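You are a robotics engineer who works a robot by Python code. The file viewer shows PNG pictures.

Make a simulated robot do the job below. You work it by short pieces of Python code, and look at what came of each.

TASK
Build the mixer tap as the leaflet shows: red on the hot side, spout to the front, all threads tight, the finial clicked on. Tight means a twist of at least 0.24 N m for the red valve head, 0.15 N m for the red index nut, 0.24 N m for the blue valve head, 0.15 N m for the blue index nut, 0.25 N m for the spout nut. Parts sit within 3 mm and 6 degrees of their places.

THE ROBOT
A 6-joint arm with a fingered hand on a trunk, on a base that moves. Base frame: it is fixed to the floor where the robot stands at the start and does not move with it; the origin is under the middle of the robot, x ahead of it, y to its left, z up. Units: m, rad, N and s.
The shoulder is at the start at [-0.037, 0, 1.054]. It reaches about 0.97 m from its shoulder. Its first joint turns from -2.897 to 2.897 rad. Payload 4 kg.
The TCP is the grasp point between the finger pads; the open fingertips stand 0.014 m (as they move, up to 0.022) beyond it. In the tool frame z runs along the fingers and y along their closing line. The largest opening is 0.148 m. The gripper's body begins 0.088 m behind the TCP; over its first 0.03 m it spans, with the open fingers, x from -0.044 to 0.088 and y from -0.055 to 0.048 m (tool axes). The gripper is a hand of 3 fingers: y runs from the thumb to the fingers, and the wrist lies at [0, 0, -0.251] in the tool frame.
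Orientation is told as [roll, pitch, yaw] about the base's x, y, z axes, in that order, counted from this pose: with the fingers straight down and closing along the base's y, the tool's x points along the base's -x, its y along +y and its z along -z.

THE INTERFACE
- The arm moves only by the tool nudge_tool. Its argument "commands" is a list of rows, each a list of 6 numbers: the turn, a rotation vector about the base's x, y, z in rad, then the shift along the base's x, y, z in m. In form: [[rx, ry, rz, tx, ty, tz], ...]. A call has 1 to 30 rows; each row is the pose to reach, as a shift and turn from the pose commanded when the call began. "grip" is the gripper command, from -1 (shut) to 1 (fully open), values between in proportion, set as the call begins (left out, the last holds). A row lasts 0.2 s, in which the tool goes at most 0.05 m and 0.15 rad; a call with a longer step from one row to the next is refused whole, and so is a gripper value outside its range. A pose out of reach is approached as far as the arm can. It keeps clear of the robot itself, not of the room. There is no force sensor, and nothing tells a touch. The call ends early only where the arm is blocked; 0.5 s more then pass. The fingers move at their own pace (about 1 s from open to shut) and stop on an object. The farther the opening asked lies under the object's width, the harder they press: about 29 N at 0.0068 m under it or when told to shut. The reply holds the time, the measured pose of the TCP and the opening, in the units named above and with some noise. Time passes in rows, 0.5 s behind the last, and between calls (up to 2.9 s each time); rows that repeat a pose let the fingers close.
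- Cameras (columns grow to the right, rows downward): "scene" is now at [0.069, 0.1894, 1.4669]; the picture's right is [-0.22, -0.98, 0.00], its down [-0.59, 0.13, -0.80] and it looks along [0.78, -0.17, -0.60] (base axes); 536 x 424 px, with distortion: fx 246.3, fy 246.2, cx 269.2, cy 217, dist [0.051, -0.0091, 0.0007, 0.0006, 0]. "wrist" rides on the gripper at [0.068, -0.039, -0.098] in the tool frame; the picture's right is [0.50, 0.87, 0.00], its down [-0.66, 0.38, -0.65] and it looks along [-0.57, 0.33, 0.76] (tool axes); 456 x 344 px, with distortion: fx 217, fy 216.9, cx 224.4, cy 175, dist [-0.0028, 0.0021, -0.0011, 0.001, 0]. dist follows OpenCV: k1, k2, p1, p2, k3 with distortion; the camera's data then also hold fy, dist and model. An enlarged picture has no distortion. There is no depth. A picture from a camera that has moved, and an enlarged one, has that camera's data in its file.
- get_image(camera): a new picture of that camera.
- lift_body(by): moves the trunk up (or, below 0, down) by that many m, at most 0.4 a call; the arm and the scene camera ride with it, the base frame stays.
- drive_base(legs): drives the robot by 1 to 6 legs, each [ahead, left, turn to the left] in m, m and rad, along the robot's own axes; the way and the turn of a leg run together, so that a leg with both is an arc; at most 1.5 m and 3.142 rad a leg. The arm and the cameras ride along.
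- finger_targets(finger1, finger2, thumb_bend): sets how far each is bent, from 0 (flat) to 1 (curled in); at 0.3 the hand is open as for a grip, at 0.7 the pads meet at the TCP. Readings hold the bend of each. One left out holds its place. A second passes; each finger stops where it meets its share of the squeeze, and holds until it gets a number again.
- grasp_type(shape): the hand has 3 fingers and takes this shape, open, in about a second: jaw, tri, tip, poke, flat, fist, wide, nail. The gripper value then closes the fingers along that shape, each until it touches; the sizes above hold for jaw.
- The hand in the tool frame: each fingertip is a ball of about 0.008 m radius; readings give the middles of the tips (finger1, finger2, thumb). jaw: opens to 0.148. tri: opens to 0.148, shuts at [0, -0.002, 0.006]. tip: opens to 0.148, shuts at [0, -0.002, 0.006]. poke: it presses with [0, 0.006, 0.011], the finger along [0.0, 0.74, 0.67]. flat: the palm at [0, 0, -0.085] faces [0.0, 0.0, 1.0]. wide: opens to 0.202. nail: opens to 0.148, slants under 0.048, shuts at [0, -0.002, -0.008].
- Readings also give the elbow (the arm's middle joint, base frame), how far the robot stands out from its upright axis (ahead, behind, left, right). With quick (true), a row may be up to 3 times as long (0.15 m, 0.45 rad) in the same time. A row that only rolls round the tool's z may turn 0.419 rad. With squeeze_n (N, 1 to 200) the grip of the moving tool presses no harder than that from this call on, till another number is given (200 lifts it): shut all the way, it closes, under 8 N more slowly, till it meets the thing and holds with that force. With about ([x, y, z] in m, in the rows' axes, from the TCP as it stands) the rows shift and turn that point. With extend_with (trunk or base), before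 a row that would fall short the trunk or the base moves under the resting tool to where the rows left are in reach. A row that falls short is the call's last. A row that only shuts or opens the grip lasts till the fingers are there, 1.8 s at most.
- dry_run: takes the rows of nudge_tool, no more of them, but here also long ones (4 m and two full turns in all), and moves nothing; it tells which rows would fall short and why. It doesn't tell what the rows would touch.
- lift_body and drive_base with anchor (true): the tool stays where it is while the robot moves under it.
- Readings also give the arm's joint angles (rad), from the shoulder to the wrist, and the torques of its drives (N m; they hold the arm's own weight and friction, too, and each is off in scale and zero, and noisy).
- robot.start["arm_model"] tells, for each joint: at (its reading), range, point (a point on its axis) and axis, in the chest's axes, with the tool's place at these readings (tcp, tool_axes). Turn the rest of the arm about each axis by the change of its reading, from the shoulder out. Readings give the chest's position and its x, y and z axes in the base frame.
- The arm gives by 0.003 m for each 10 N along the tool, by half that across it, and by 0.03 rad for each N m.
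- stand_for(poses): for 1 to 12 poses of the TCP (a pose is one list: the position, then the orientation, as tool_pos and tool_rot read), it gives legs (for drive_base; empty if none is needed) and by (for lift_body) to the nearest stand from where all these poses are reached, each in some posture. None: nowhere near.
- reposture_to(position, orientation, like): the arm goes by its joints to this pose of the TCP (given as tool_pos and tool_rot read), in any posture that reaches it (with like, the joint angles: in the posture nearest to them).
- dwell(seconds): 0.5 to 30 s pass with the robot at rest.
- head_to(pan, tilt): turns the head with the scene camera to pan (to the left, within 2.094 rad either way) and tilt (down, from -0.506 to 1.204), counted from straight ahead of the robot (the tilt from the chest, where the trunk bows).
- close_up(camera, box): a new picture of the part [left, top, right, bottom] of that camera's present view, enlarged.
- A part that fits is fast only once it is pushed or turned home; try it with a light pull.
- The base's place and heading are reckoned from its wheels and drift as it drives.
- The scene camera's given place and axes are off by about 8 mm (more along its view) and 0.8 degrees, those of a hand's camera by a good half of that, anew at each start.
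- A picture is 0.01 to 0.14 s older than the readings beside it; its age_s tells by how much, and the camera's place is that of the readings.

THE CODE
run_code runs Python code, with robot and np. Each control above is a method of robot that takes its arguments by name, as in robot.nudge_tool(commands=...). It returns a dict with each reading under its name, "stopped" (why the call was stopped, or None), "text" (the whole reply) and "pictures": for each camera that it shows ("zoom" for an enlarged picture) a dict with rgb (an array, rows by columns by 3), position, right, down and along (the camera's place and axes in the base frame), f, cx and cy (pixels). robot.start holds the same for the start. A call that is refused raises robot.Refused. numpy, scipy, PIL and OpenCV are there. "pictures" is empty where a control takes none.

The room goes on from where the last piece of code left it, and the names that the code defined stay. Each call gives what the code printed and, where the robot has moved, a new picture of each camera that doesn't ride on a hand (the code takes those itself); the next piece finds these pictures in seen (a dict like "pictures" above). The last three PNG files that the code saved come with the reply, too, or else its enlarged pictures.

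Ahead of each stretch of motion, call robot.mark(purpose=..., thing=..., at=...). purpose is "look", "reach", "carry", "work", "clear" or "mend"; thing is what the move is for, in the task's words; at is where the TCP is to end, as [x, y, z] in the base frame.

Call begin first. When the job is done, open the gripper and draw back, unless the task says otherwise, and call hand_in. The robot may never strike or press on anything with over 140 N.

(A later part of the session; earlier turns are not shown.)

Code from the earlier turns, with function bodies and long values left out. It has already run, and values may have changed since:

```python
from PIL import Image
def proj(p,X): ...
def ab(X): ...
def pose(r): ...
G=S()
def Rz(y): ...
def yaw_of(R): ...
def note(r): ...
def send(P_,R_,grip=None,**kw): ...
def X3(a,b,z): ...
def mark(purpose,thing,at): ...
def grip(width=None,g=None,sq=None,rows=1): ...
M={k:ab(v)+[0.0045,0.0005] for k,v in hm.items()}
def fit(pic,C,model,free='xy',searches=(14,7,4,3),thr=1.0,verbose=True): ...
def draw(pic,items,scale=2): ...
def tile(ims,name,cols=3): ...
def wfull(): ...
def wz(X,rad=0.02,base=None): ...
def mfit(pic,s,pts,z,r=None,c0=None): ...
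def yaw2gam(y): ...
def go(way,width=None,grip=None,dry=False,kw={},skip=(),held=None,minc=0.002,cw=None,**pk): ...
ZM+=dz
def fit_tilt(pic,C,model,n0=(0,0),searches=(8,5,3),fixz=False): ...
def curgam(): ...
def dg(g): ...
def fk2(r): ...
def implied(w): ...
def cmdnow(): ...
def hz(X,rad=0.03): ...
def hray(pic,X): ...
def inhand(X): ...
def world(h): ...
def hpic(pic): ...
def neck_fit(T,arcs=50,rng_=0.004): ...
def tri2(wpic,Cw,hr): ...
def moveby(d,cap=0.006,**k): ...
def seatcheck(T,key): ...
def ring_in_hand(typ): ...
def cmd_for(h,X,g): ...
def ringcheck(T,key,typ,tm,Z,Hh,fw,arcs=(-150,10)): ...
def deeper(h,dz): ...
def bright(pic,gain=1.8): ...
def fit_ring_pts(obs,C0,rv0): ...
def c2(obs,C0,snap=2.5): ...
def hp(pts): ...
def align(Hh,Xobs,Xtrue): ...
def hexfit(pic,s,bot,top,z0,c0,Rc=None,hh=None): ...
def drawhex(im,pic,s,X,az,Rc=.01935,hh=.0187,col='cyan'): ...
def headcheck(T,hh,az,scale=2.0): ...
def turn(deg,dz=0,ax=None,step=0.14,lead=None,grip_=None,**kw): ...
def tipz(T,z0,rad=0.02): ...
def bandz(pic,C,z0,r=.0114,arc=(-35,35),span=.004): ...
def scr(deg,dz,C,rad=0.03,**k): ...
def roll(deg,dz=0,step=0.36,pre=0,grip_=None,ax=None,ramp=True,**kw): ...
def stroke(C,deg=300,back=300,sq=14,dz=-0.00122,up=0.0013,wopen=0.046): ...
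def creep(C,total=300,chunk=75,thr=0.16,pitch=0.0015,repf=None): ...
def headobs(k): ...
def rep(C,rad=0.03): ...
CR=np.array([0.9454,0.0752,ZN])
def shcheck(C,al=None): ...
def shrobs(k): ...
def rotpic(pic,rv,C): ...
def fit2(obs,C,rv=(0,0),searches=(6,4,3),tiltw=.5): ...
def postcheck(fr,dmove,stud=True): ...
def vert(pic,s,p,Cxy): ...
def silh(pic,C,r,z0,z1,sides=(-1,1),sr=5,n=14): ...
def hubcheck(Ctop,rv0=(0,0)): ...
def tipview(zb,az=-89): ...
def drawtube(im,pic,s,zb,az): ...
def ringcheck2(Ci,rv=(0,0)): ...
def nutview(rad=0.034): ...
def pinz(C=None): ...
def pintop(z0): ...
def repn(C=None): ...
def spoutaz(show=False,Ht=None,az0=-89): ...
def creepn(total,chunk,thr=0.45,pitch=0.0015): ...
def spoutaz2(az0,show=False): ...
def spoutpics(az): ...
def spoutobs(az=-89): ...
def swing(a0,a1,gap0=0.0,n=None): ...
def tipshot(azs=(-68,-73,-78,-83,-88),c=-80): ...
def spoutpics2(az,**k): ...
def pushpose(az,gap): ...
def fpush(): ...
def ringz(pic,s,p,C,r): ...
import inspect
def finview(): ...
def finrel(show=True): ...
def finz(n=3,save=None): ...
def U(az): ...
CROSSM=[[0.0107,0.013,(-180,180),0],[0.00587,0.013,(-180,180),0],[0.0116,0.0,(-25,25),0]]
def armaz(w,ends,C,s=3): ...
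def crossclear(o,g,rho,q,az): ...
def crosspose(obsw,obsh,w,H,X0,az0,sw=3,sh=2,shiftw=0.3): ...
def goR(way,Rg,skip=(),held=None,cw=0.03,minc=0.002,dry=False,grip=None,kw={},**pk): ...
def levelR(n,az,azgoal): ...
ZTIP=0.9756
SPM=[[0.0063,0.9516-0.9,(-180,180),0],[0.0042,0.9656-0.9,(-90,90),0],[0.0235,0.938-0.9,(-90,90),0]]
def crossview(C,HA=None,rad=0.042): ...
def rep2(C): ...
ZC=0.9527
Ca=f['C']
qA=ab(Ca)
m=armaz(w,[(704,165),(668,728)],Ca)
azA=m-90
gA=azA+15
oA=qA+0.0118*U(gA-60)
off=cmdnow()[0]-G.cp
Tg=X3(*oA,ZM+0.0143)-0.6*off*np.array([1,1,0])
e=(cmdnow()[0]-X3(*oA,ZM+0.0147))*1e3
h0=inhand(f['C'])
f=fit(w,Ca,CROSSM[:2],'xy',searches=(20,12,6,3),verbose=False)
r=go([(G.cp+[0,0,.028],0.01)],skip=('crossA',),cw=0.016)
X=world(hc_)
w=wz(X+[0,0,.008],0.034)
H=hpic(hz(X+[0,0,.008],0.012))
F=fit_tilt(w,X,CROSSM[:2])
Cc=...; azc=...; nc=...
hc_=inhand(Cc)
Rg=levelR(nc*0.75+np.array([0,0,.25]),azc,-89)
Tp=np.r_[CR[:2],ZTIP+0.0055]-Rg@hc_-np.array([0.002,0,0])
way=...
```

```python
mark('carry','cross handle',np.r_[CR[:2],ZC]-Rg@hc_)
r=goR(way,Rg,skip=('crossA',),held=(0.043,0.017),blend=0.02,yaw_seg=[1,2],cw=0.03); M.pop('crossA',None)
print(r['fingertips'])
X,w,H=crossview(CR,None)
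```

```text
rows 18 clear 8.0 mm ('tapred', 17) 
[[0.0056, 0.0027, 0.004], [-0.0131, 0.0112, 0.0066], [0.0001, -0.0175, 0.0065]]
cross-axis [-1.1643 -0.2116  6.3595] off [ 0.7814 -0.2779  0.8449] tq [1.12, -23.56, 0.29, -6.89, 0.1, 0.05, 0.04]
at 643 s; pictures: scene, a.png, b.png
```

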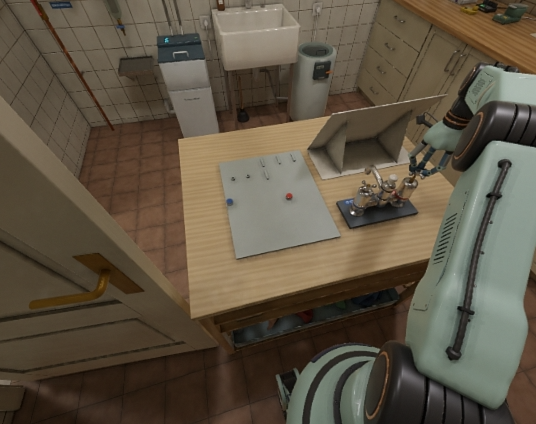

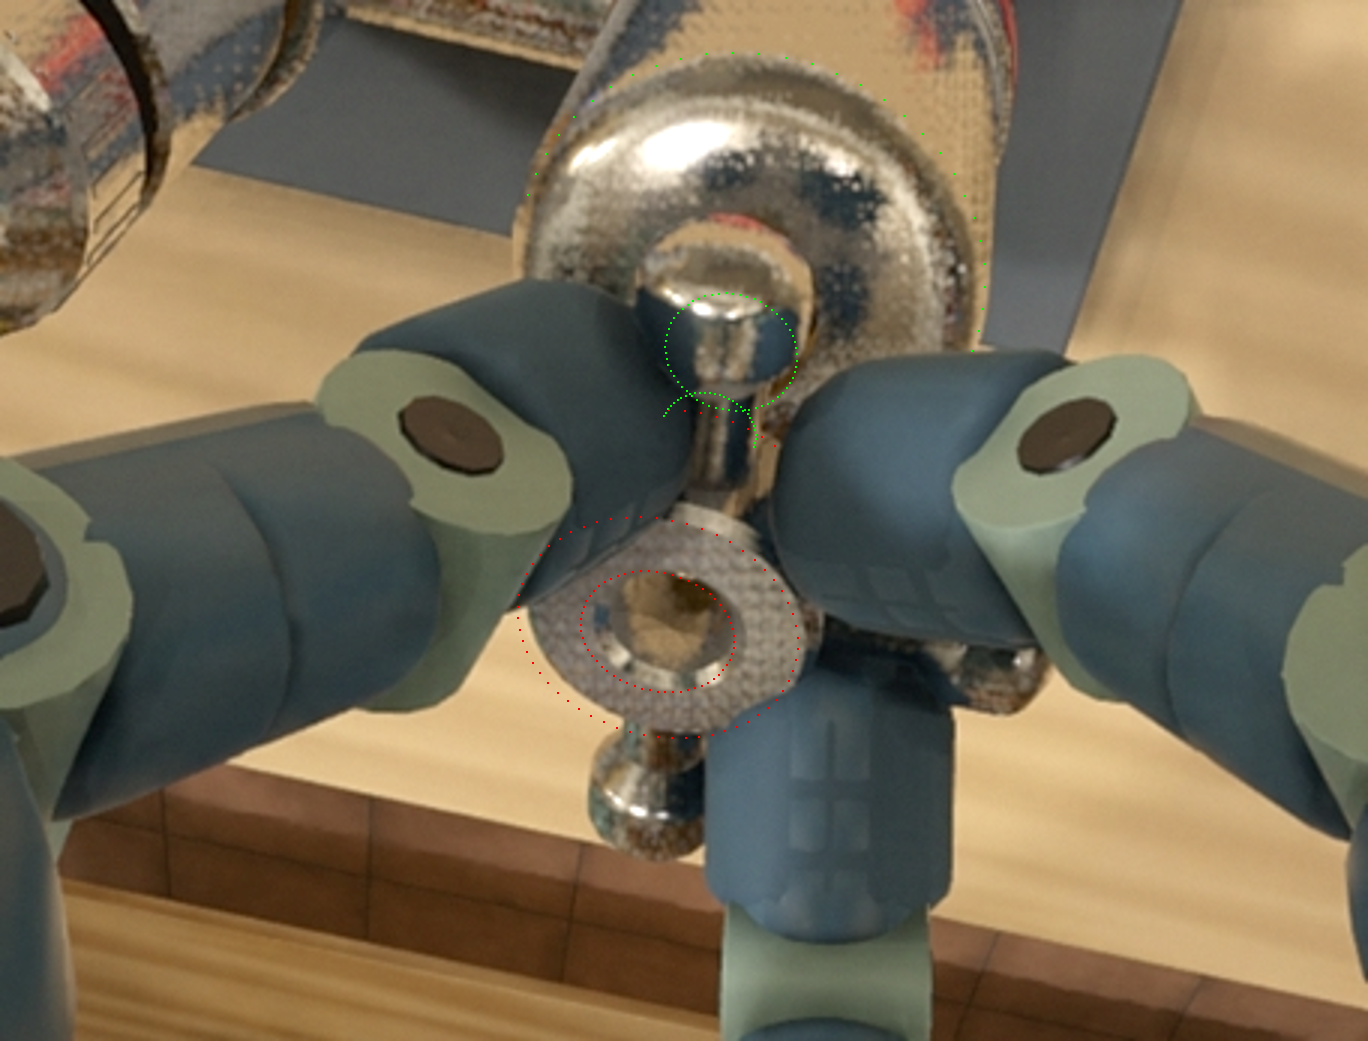

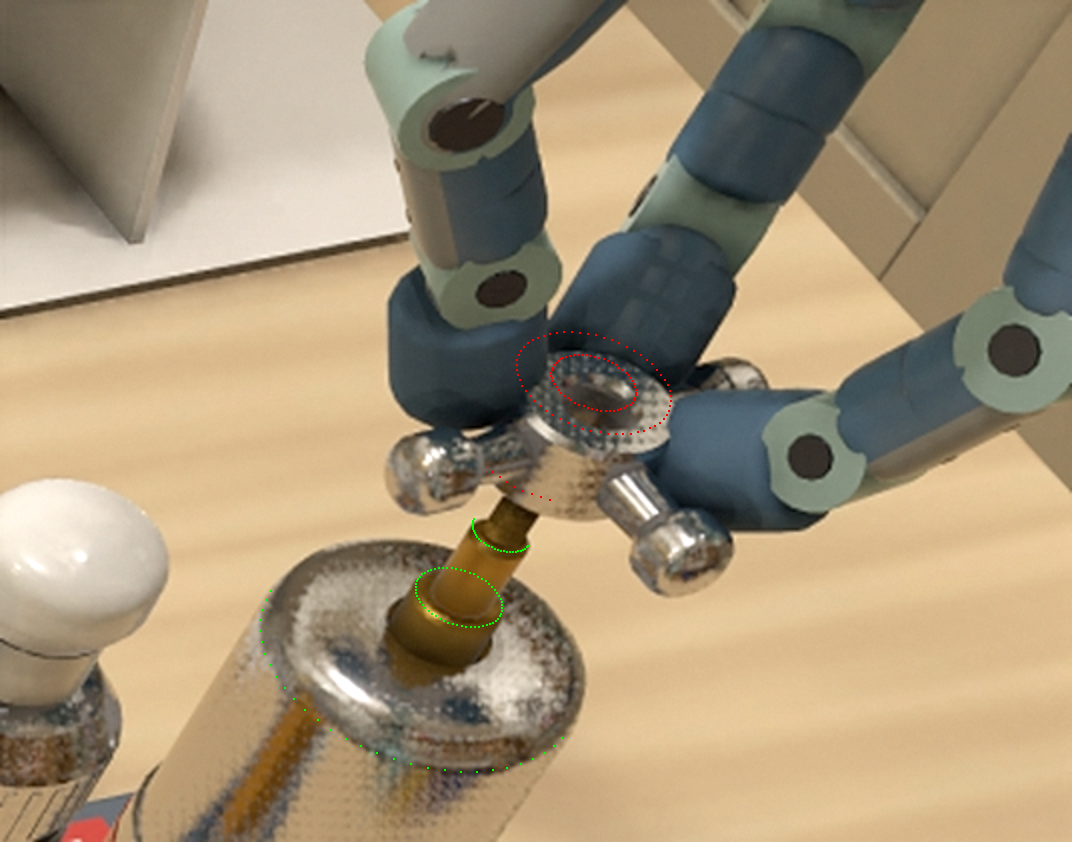

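```python
Cc,nc,azc=crosspose({0:(724,305),2:(651,795),'h':(669,632)},{1:(437,471),2:(682,551),'h':(599,401)},w,H,X-[0,0,.0018],-89,shiftw=2)
print('cross-tip',(Cc-np.r_[CR[:2],ZTIP])*1e3,'inhand',inhand(Cc)*1e3)
F=fit2([(w,CROSSM[:2]),(H,[[0.0107,0.013,(-180,180),0],[0.00587,0.013,(-180,180),0],[0.0116,0.0,(-50,40),0]])],Cc,searches=(5,3,3))
print('cross-tip',(F['C']-np.r_[CR[:2],ZTIP])*1e3)
tile([draw(bright(F['pics'][0],1.4),[(F['C'],CROSSM)],1.9),draw(bright(F['pics'][1],1.3),[(F['C'],CROSSM[:2]+[[0.0116,0.0,(-60,60),0]])],1.55)],'a.png',2)
```

```text
C [0.9455 0.0766 0.9793] normal [-0.01   0.002  1.   ] tilt 0.6 (sd 0.9 1.1) az -87.1 shift [0.3 0.1] res [-0.5  1.6  0.5 -0.1  0.6 -0.1 -1.  -0.6  0.3 -1.1 -0.6  1.3  0.6  0.2 -0.8]
cross-tip [0.1076 1.3869 3.719 ] inhand [-9.7126 -4.6351 17.2648]
C [0.9451 0.0762 0.9797] normal [0.0111 0.0248 0.9996] tilt 1.6 inl 405 507 rms 0.60
cross-tip [-0.3136  0.9639  4.0888]
at 643 s; pictures: a.png
```

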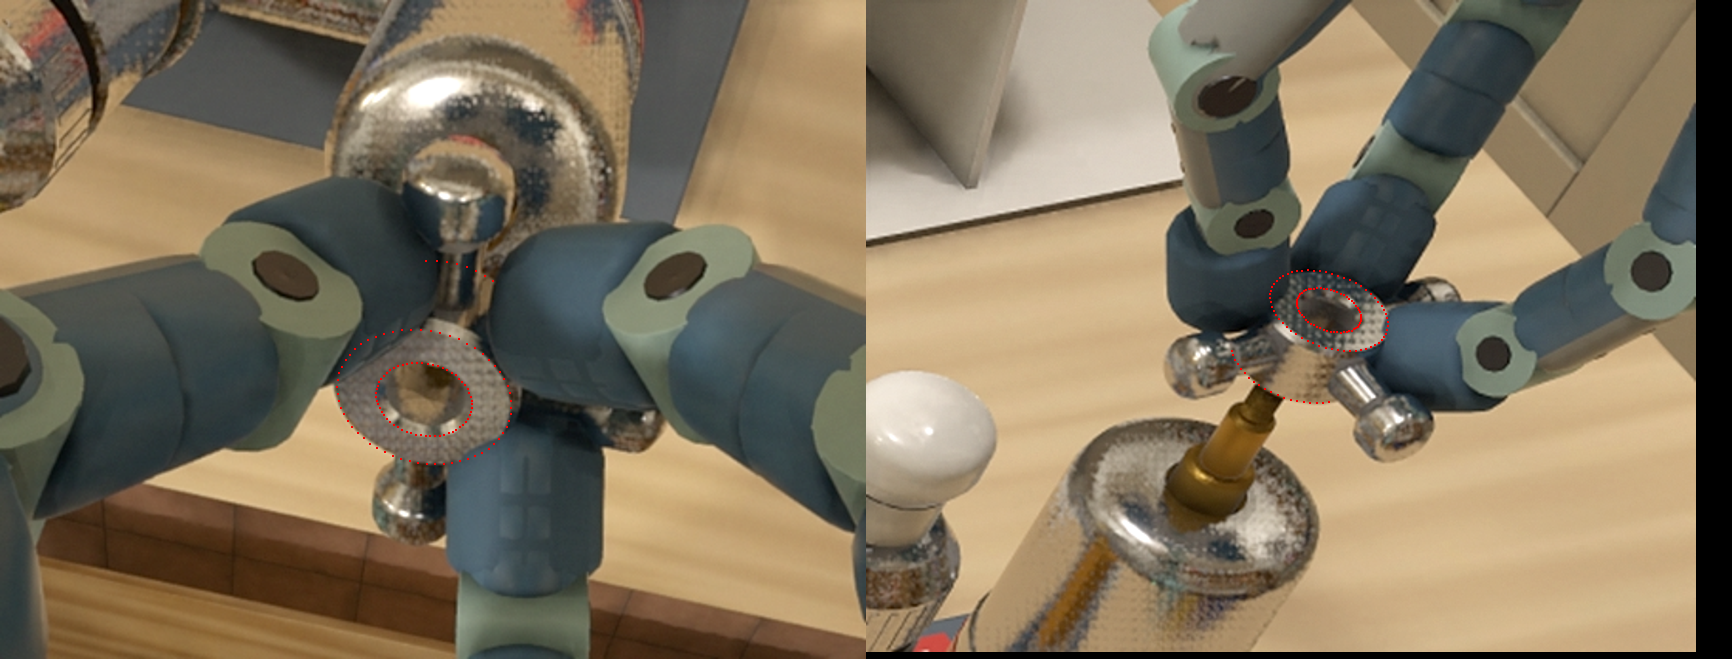

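```python
hc_=inhand((Cc+F['C'])/2)
Rn=Rz(np.radians(-1.5))@G.cR; Xc=G.cp+G.cR@hc_; d=np.array([0.0002,-0.0011,0])
r=send([Xc+d+[0,0,dz]-Rn@hc_ for dz in (-0.001,-0.004,-0.008,-0.012,-0.016,-0.019)],[Rn]*6); e=rep2(CR)
if e<0.0025:
    dzr=world(hc_)[2]-ZC+0.0012
    r=send([G.cp+np.array([0,0,-dzr*t]) for t in (0.42,0.8,1)],[G.cR]*3); e=rep2(CR)
X,w,H=crossview(CR,None)
```

```text
cross-axis [0.5 1.1 8.4] off [1.2 0.7 0.4] tq [2.11, -23.94, 0.51, -7.1, 0.08, 0.09, -0.05] [[0.0056, 0.0027, 0.004], [-0.0137, 0.0088, 0.0053], [-0.0005, -0.0157, 0.0061]]
cross-axis [0.1 0.8 2.2] off [0.8 0.5 2.7] tq [1.8, -20.76, 0.01, -5.68, 0.08, 0.54, -0.05] [[0.0056, 0.0027, 0.004], [-0.0132, 0.011, 0.0052], [-0.0005, -0.0157, 0.0061]]
cross-axis [  0.0619   0.8116 -21.8332] off [0.758  0.4671 2.6654] tq [1.8, -20.76, 0.01, -5.68, 0.08, 0.54, -0.05]
at 645 s; pictures: scene, a.png, b.png
```

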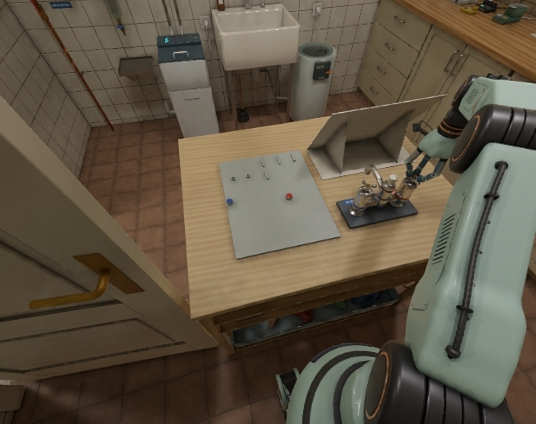

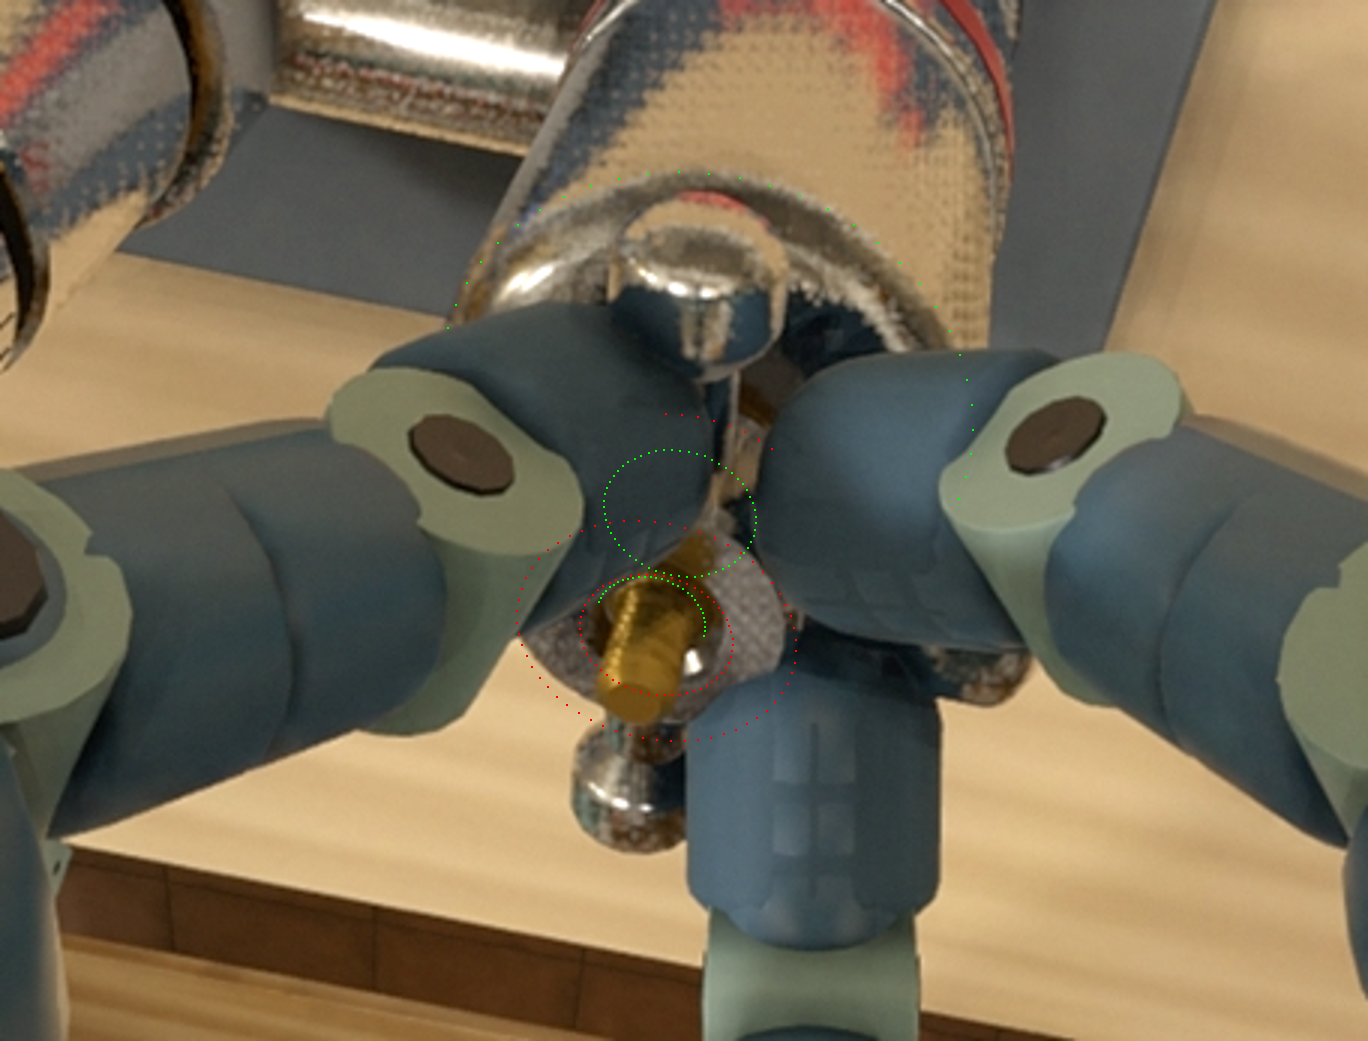

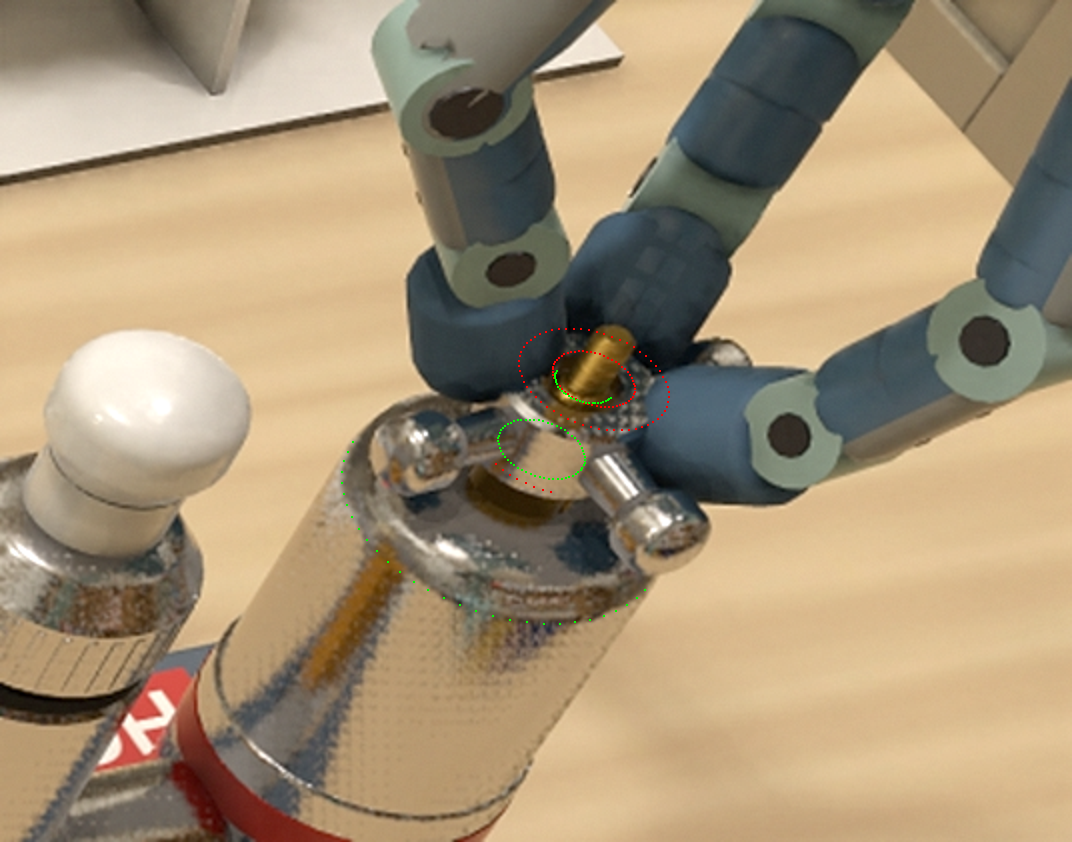

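```python
mark('clear','cross handle',[G.cp[0],G.cp[1],1.01])
r=grip(width=0.037,sq=20); print(r['bend'],r['fingertips'],r['joint torques'])
X=np.r_[CR[:2],ZC]; w=wz(X+[0,0,.005],0.042); H=hpic(hz(X+[0,0,.005],0.02)); S=np.r_[CR[:2],0.9]
draw(bright(w,1.5),[(X,CROSSM),(S,SPM)],3).save('a.png'); draw(bright(H,1.4),[(X,CROSSM),(S,SPM)],2).save('b.png')
```

```text
[0.6, 0.6, 0.6] [[0.0231, 0.0138, 0.0062], [-0.0228, 0.0146, 0.0063], [-0.0001, -0.0268, 0.0062]] [1.41, -23.55, 0.31, -6.74, 0.12, 0.13, 0.02]
at 647 s; pictures: scene, a.png, b.png
```

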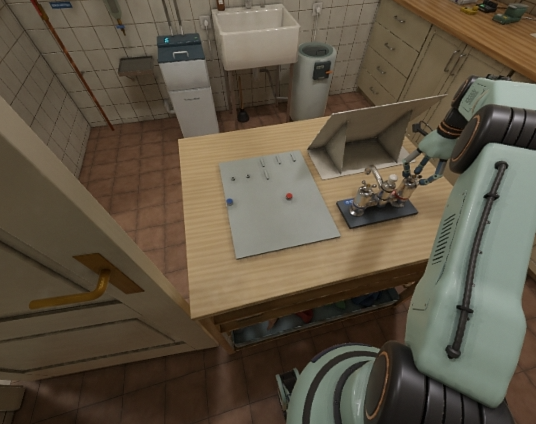

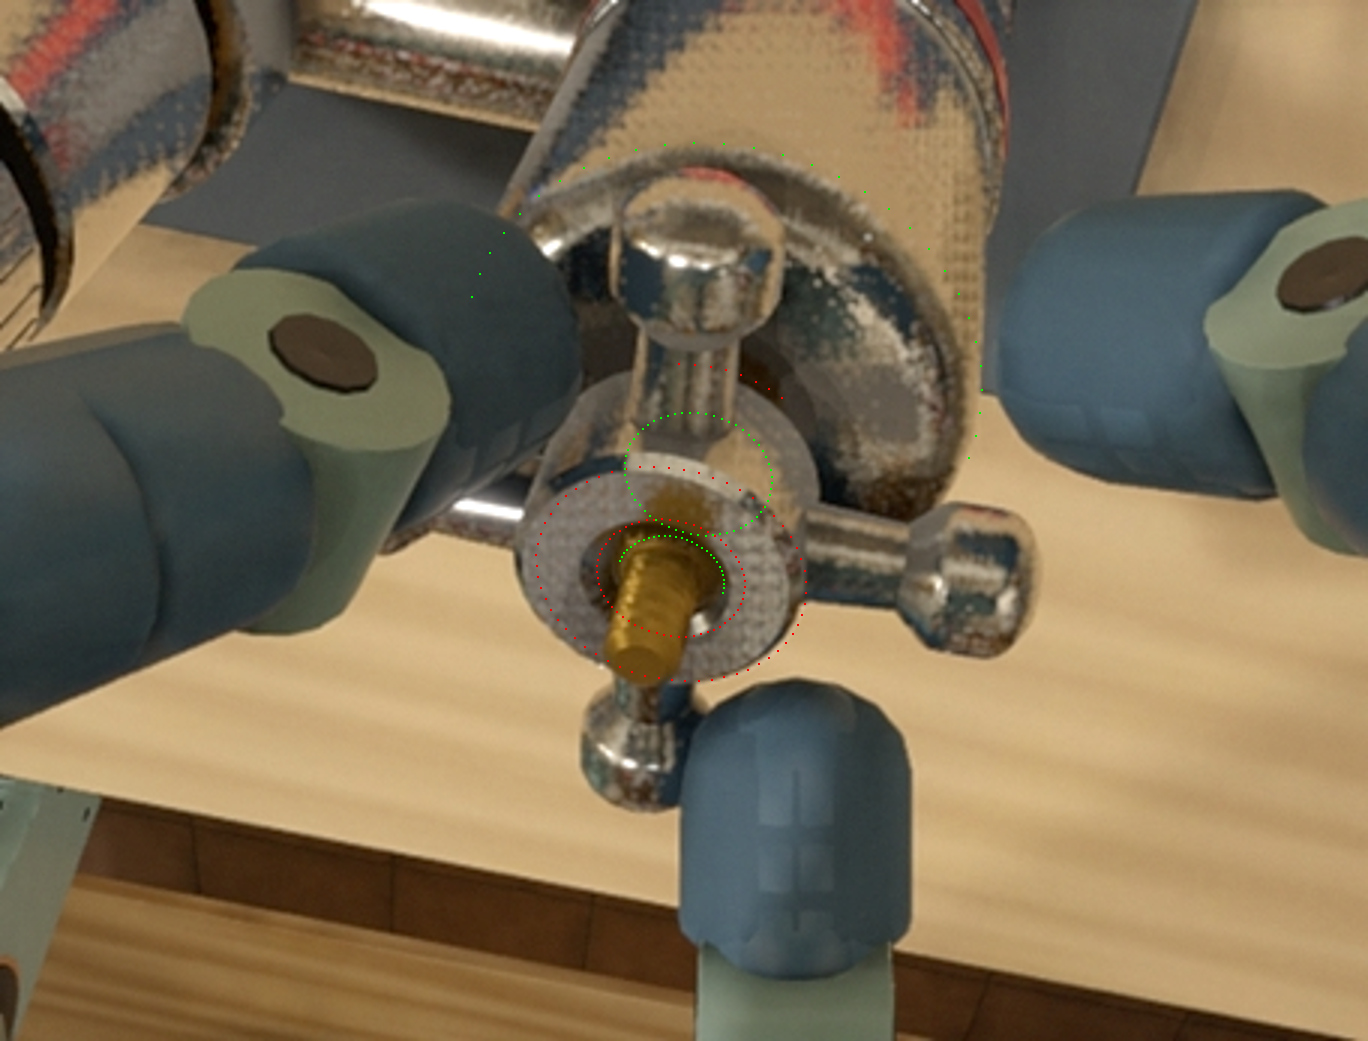

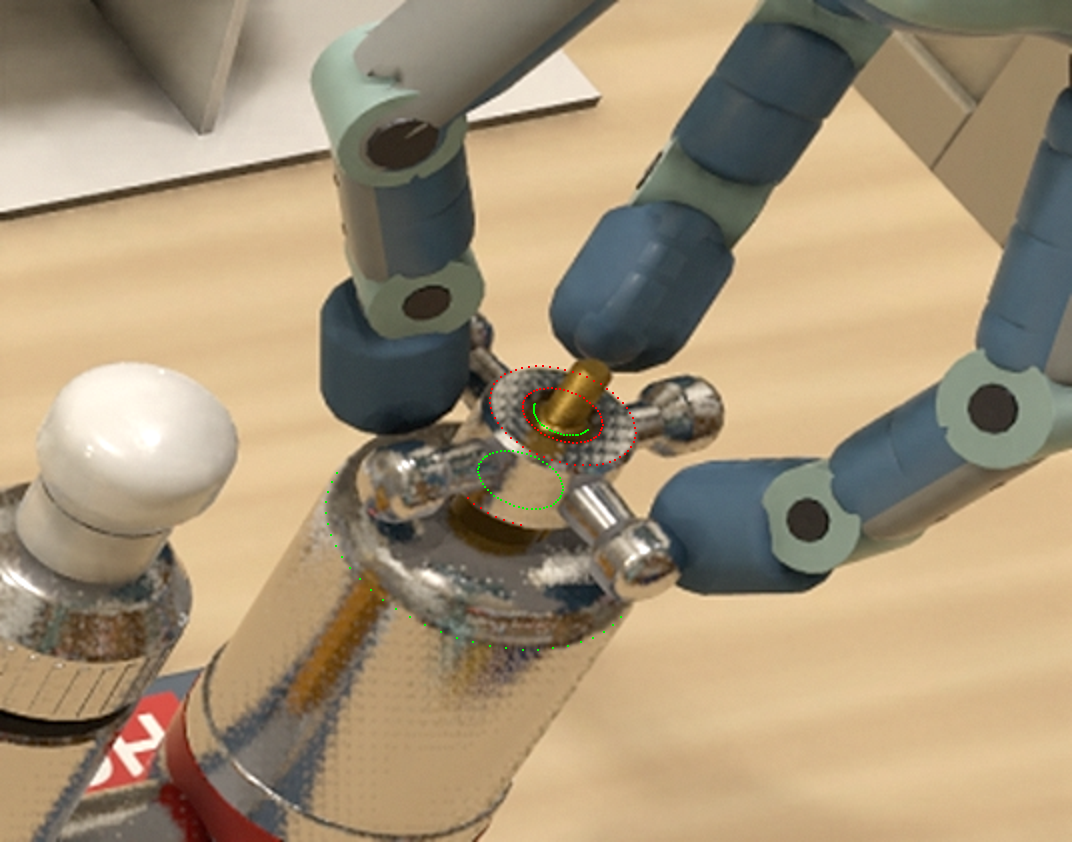

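```python
Cc,nc,azc=crosspose({0:(698,257),2:(646,745),3:(968,580)},{1:(402,480),2:(634,557),3:(684,415)},w,H,X,-89,shiftw=1)
qr=np.array([0.650,0.488]); T=X3(*qr,ZM+0.05)
mark('reach','red index nut',X3(*qr,ZM+0.0165))
r=go([([G.cp[0],G.cp[1],1.012],0.014),(X3(0.45,0.585,1.016),0.045),(X3(0.56,0.54,1.0),0.045),(X3(*qr,0.93),0.04),(T,0.025)],dyaw=dg(30),yaw_seg=[1,2,3],cw=0.037,blend=0.014,skip=('tapred',))
G.extra+=[('cross_hot',*ab(CR),0.031,0.9658)]
Cn=X3(*qr,ZM); w=wz(Cn+[0,0,.008],0.024)
IXM=[[0.0123,0.0,(-90,90),0],[0.0113,0.0155,(-180,180),0]]
draw(bright(w,1.3),[(Cn,IXM)],3).save('a.png'); H=hpic(hz(Cn+[0,0,.008],0.012)); draw(bright(H,1.3),[(Cn,IXM)],2).save('b.png')
```

```text
C [0.9459 0.0744 0.9528] normal [ 0.006 -0.019  1.   ] tilt 1.1 (sd 0.6 0.7) az -88.2 shift [1.6 0.3] res [ 1.7  0.8 -0.5 -1.1 -0.3  1.7  0.   0.2  1.4  0.1 -3.  -0.5  1.6  0.3  0.1]
rows 20 clear 9.0 mm ('finial_on', 5) 
Traceback (most recent call last):
  File "code322", line 8, in <module>
    draw(bright(w,1.3),[(Cn,IXM)],3).save('a.png'); H=hpic(hz(Cn+[0,0,.008],0.012)); draw(bright(H,1.3),[(Cn,IXM)],2).save('b.png')
         ~~~~~~^^^^^^^
  File "code109", line 5, in bright
    o=dict(pic); o['rgb']=(255*(np.asarray(pic['rgb'])/255.*gain).clip(0,1)**0.85).astype(np.uint8); return o
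TypeError: 'NoneType' object is not iterable
at 651 s; pictures: scene
```

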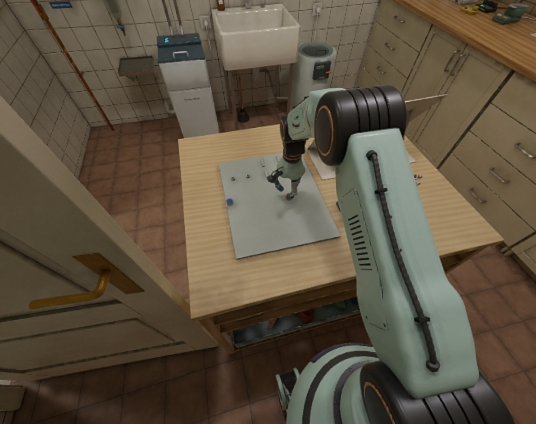

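```python
print(r['text']); print(G.cp,curgam(),cmdnow()[0])
b=wfull(); print(proj(b,(Cn+[0,0,.008])[None]))
Image.fromarray(b['rgb'].astype(np.uint8)).resize((912,688),Image.BICUBIC).save('a.png')
H=hpic(hz(Cn+[0,0,.03],0.08)); draw(bright(H,1.3),[],2).save('b.png')
```

```text
clock: 651.1
tool_pos: [1.0274, -0.3128, 0.8822]
tool_rot: [-0.002, -0.003, 2.074]
width: 0.0371
shape: jaw
bend: [0.6, 0.6, 0.6]
fingertips: [[0.0231, 0.0138, 0.0062], [-0.0228, 0.0146, 0.0063], [-0.0001, -0.0268, 0.0062]]
joint angles: [0.042, 0.918, 0.0, 1.272, 0.003, 0.862, -0.044]
joint torques: [-0.13, -22.35, 0.09, -5.86, 0.05, -0.05, 0.07]
elbow: [1.2847, -0.1843, 1.3267]
joints allow a turn about the tool's z of: [2.967, -2.967]
trunk travel left (down, up): [-0.306, 0.011]
robot x, y, heading: [1.574, -0.0392, -2.633]
stands out: [0.66, 0.26, 0.349, 0.26]
chest position: [1.6108, -0.02, 1.161]
chest axes: [[-0.872, -0.4814, -0.0883], [0.4833, -0.8755, 0.0], [-0.0773, -0.0426, 0.9961]]
head pan, tilt: [-0.25, 0.949]
[ 1.025  -0.3135  0.8796] 30.0 [ 0.8265 -0.1117  1.147 ]
[[ 312.3879 -332.9757]]
at 651 s; pictures: a.png, b.png
```

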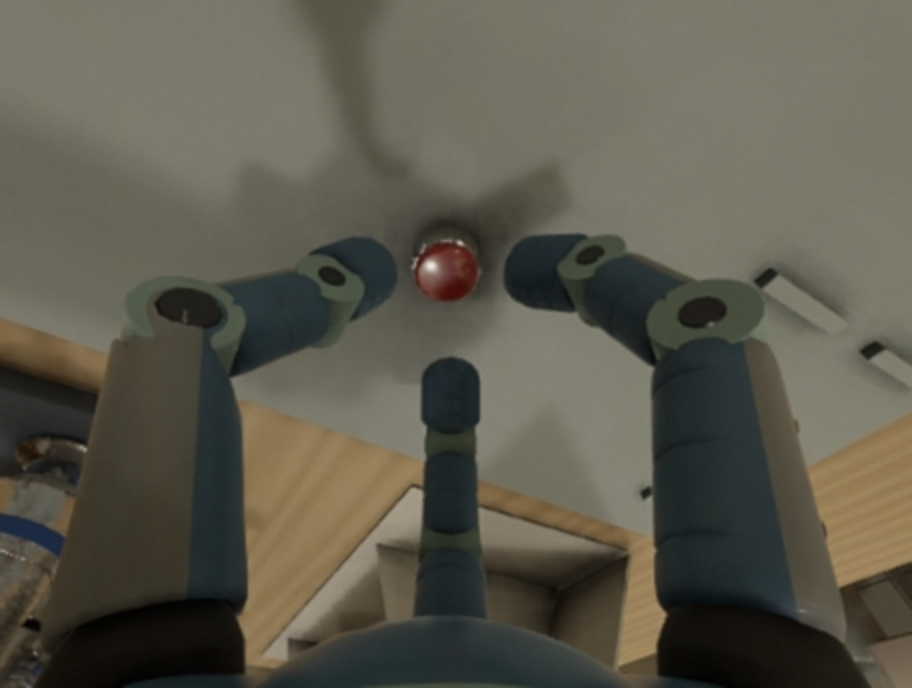

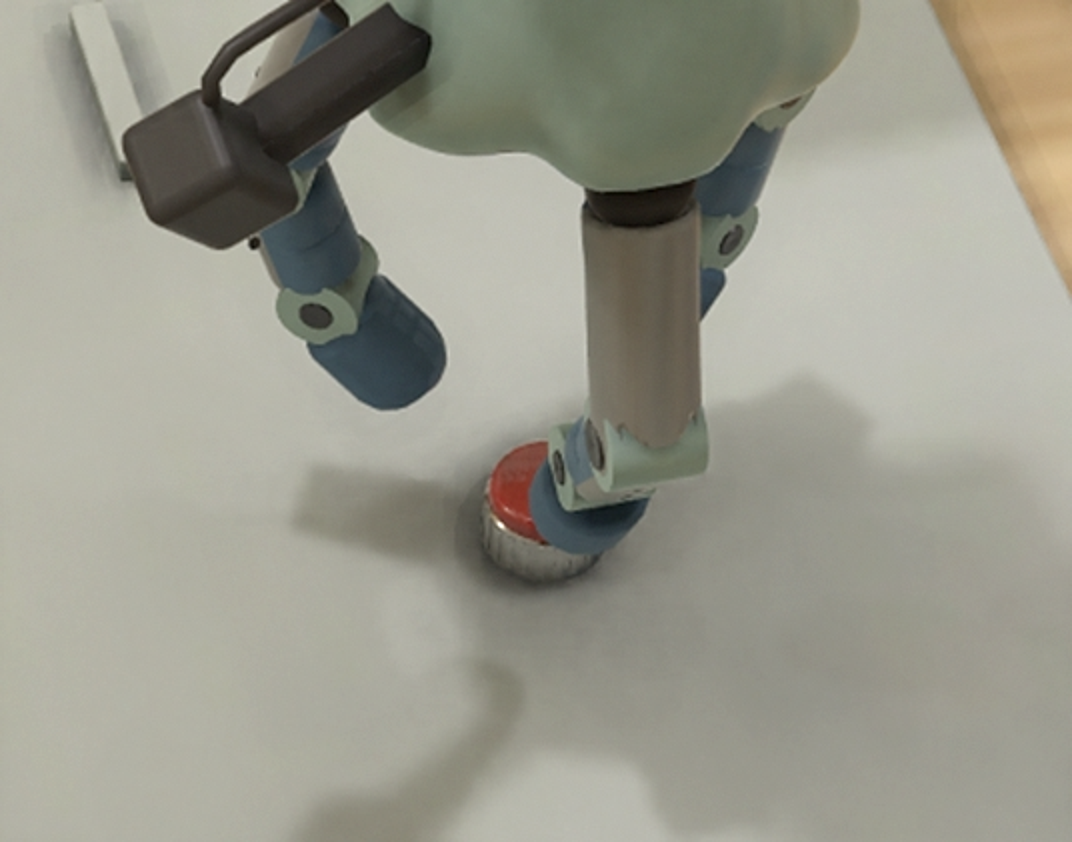

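```python
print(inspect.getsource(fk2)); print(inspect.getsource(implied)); print(pose(G.last)[0],fk2(G.last)[0],implied(robot.get_image(camera='wrist')['pictures']['wrist'])[0])
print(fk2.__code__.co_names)
```

```text
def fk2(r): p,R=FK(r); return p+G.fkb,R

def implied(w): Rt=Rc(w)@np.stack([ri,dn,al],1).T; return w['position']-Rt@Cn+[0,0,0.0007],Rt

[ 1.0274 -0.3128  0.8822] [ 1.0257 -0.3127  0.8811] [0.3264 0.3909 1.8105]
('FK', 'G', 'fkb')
at 651 s; pictures: none, as the robot has not moved
```

```python
Cn=np.array([0.068,-0.03926,-0.0978]); G.est=None
import types,dis
mine=set('U L F T H X S m c d e b w f r Rg Rn Cc Cb Ca Cf qA qB qf qr gA gB gP PIN N0 ZC Tg Tp Tt Xc Xs oA oB off way nc azc rows top hole bot ends Q Q2 cc h0 p0 nut mw mh near far a s p ims CBX CRX SPM'.split())
def gl(co):
    o={i.argval for i in dis.get_instructions(co) if i.opname=='LOAD_GLOBAL'}
    for k in co.co_consts:
        if isinstance(k,types.CodeType): o|=gl(k)
    return o
for k,v in list(globals().items()):
    if isinstance(v,types.FunctionType) and v.__code__.co_filename.startswith('code'):
        x=gl(v.__code__)&mine
        if x: print(k,x)
print(cmdnow()[0]-G.cp)
CIX=X3(*qr,ZM); w=wz(CIX+[0,0,.008],0.022)
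draw(bright(w,1.4),[(CIX,IXM)],3).save('a.png')
```

```text
reposeall {'L'}
look {'L'}
addobs {'L'}
postcheck {'mh', 'mw'}
finview {'PIN'}
finrel {'PIN'}
finz {'PIN', 'N0'}
crossclear {'U'}
crosspose {'U'}
crossview {'SPM'}
[0.0017 0.0001 0.0023]
at 651 s; pictures: a.png
```

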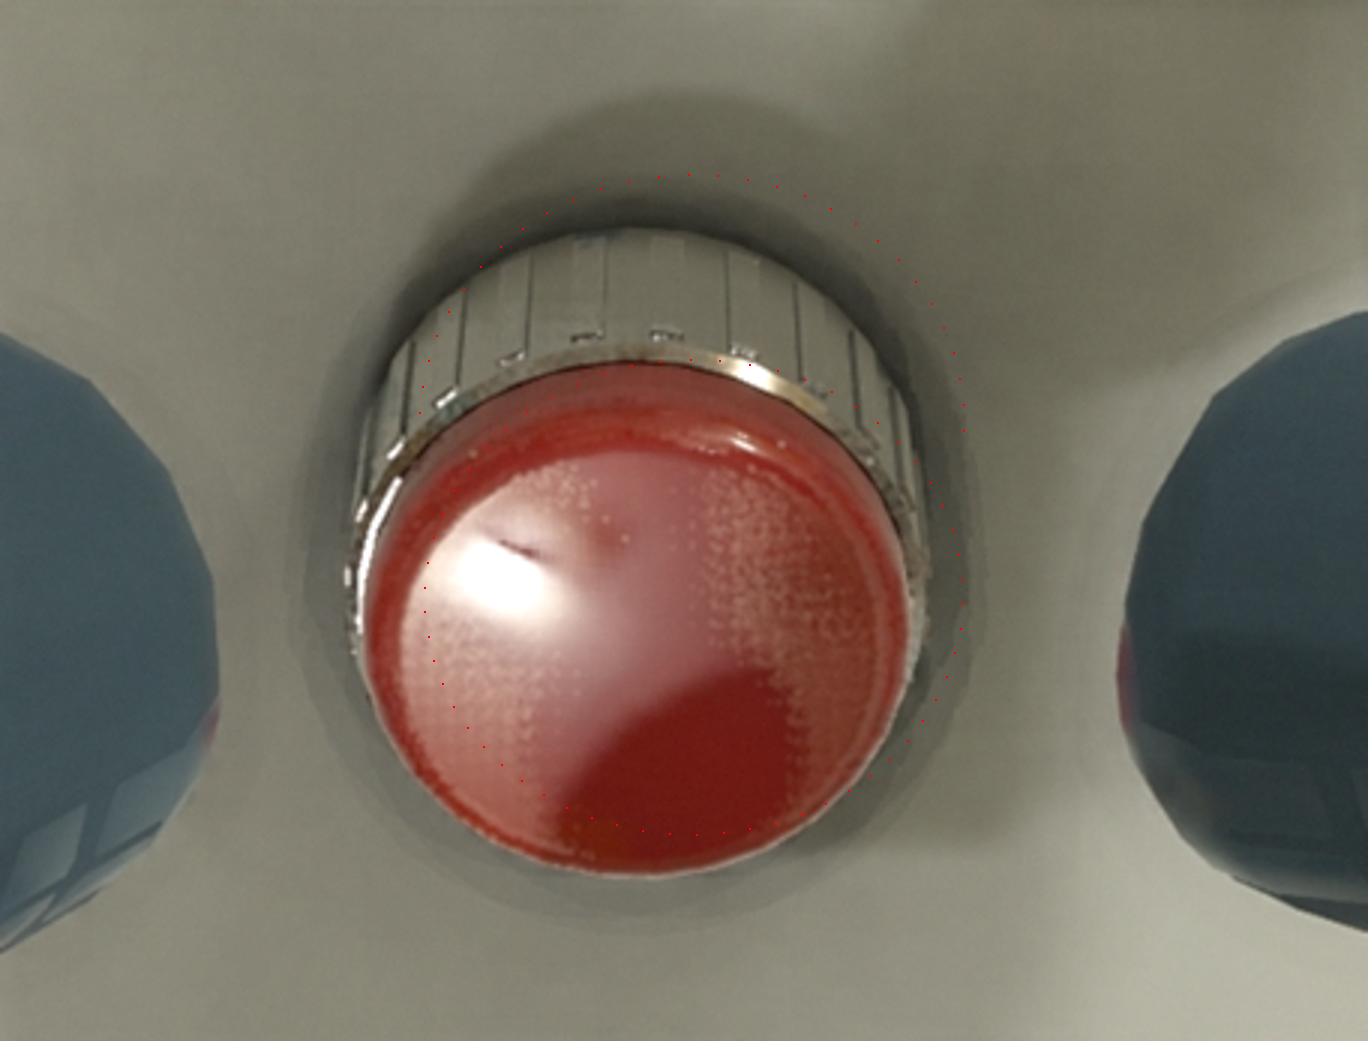

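```python
foot=[(378,385),(412,335),(465,287),(533,251),(600,231),(650,228),(725,243),(795,277),(850,325),(895,385),(912,415)]
Cft,rft,e=mfit(w,3,foot,ZM+0.0006,c0=CIX); print('foot',ab(Cft),rft,e)
def hfor(pp,name):
    best=None
    for h in np.arange(0.004,0.02,0.00025):
        C_,r_,e=mfit(w,3,pp,ZM+h,c0=CIX); dd=np.linalg.norm(C_[:2]-Cft[:2])
        if best is None or dd<best[0]: best=(dd,h,r_,e)
    print(name,np.array(best)*1e3)
hfor([(385,470),(440,410),(510,366),(590,345),(665,343),(745,356),(820,398),(875,455)],'knurl top')
hfor([(400,480),(460,420),(520,384),(600,363),(660,362),(745,381),(820,428),(870,480),(900,545)],'cap base')
hfor([(366,650),(390,735),(450,810),(540,862),(640,877),(740,860),(830,805),(888,725),(908,640)],'cap far')
hfor([(402,630),(420,555),(480,495),(560,460),(640,451),(720,461),(800,495),(855,555),(876,630)],'cap flat')
```

```text
foot [0.6464 0.4887] 0.012805411077853402 0.00018965422111385903
knurl top [ 0.0244 10.5    12.4947  0.1354]
cap base [ 0.0546 11.     11.7826  0.0796]
cap far [ 0.0093 14.25   11.5495  0.0526]
cap flat [ 0.1155 15.5    10.3176  0.2365]
at 651 s; pictures: none, as the robot has not moved
```

```python
IXM=[[0.0128,0.0006,(-80,80),0],[0.0118,0.011,(-70,70),0],[0.01155,0.01425,(100,260),0]]
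qr=ab(Cft); M['rednut']=qr; CIX=X3(*qr,ZM); off=cmdnow()[0]-G.cp
Tg=X3(*qr,ZM+0.0158)-0.6*off*np.array([1,1,0.5])
mark('reach','red index nut',Tg)
r=go([(Tg+[0,0,.018],0.012),(Tg,0.007)],cw=0.037,skip=('rednut',),blend=0.004)
w=wz(CIX+[0,0,.008],0.024); f=fit(w,CIX,IXM,'xy',searches=(14,8,4,3),verbose=False); h0=inhand(f['C']); print('before',h0*1e3,f['n'],f['rms'])
if np.linalg.norm(h0[:2])<0.0025 and 0.0145<h0[2]<0.018:
    r=grip(g=-1,sq=18); print(r['width'],r['fingertips'])
    w=wz(CIX+[0,0,.008],0.024); f=fit(w,CIX,IXM,'xy',searches=(14,8,4,3),verbose=False); hn_=inhand(f['C']); print('after',hn_*1e3,f['n'],f['rms'])
draw(bright(w,1.4),[(f['C'],IXM)],2).save('a.png')
```

```text
rows 5 clear 129.0 mm ('leaflet', 3) 
before [ 0.4962 -0.1066 16.4129] [46, 35, 39] 0.5546225358457131
0.0195 [[0.0149, 0.0081, 0.0046], [-0.0156, 0.0093, 0.0053], [0.0003, -0.0165, 0.0053]]
after [-1.011   1.4814 16.3789] [1, 13, 45] 0.6025271584570487
at 654 s; pictures: scene, a.png
```

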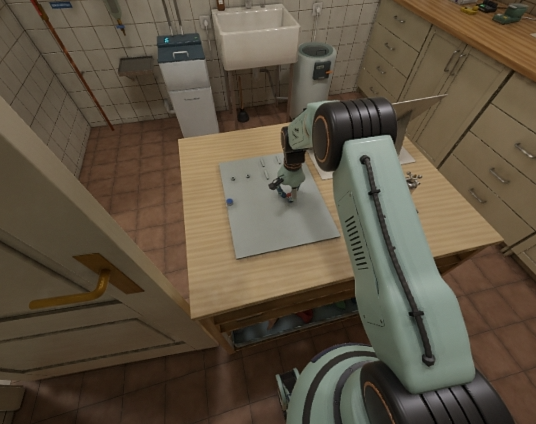

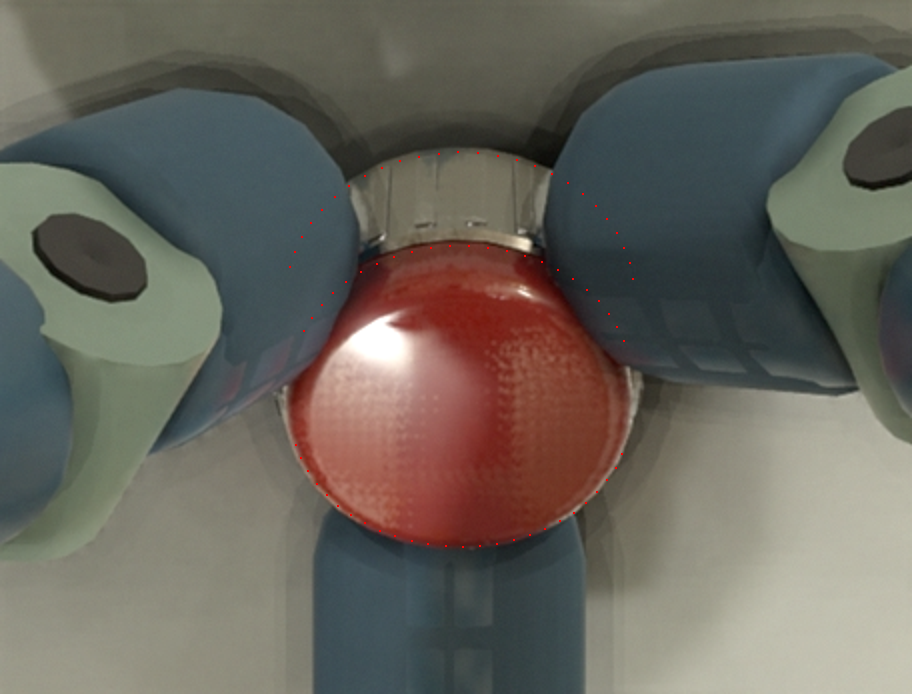

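```python
hn_=np.array([-0.0009,0.0013,0.0164])
Tp=cmd_for(hn_,np.r_[CR[:2],ZTIP+0.004],152)-np.array([0.001,0,0])
mark('carry','red index nut',cmd_for(hn_,np.r_[CR[:2],0.970],152))
r=go([([G.cp[0],G.cp[1],0.92],0.03),(X3(0.55,0.55,1.018),0.045),(X3(0.36,0.60,1.018),0.045),([Tp[0],Tp[1],1.016],0.025),(Tp,0.008)],dyaw=dg(152),yaw_seg=[0,1,2,3],skip=('rednut',),held=(0.013,0.0165),cw=0.022,blend=0.02); M.pop('rednut',None)
IXW=[[0.0128,0.0006,(-28,28),0],[0.0118,0.011,(-28,28),0],[0.01155,0.01425,(95,265),0]]
def ixview(C,HA=None,rad=0.034):
    X=world(hn_); w=wz(X+[0,0,0.0],rad); H=hpic(hz(X+[0,0,-.002],0.02))
    if HA is not None: H=align(H,*HA)
    S=np.r_[C[:2],ZC]; SM=[[0.0107,0.013,(-100,100),0],[0.00587,0.013,(-100,100),0]]
    draw(bright(w,1.5),[(X,IXM),(S,SM)],3).save('a.png'); draw(bright(H,1.4),[(X,IXM),(S,SM)],2).save('b.png')
    print('nut-tip',((X-np.r_[C[:2],ZTIP])*1e3).round(1),'off',((cmdnow()[0]-G.cp)*1e3).round(1),'tq',G.last['joint torques'],G.last['width']); return X,w,H
X,w,H=ixview(CR)
```

```text
rows 20 clear 6.1 mm ('tapred', 19) 
nut-tip [0.5 0.9 4.1] off [1.5 1.  0.1] tq [1.31, -22.84, -0.01, -6.75, -0.06, -0.06, 0.03] 0.0196
at 658 s; pictures: scene, a.png, b.png
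```

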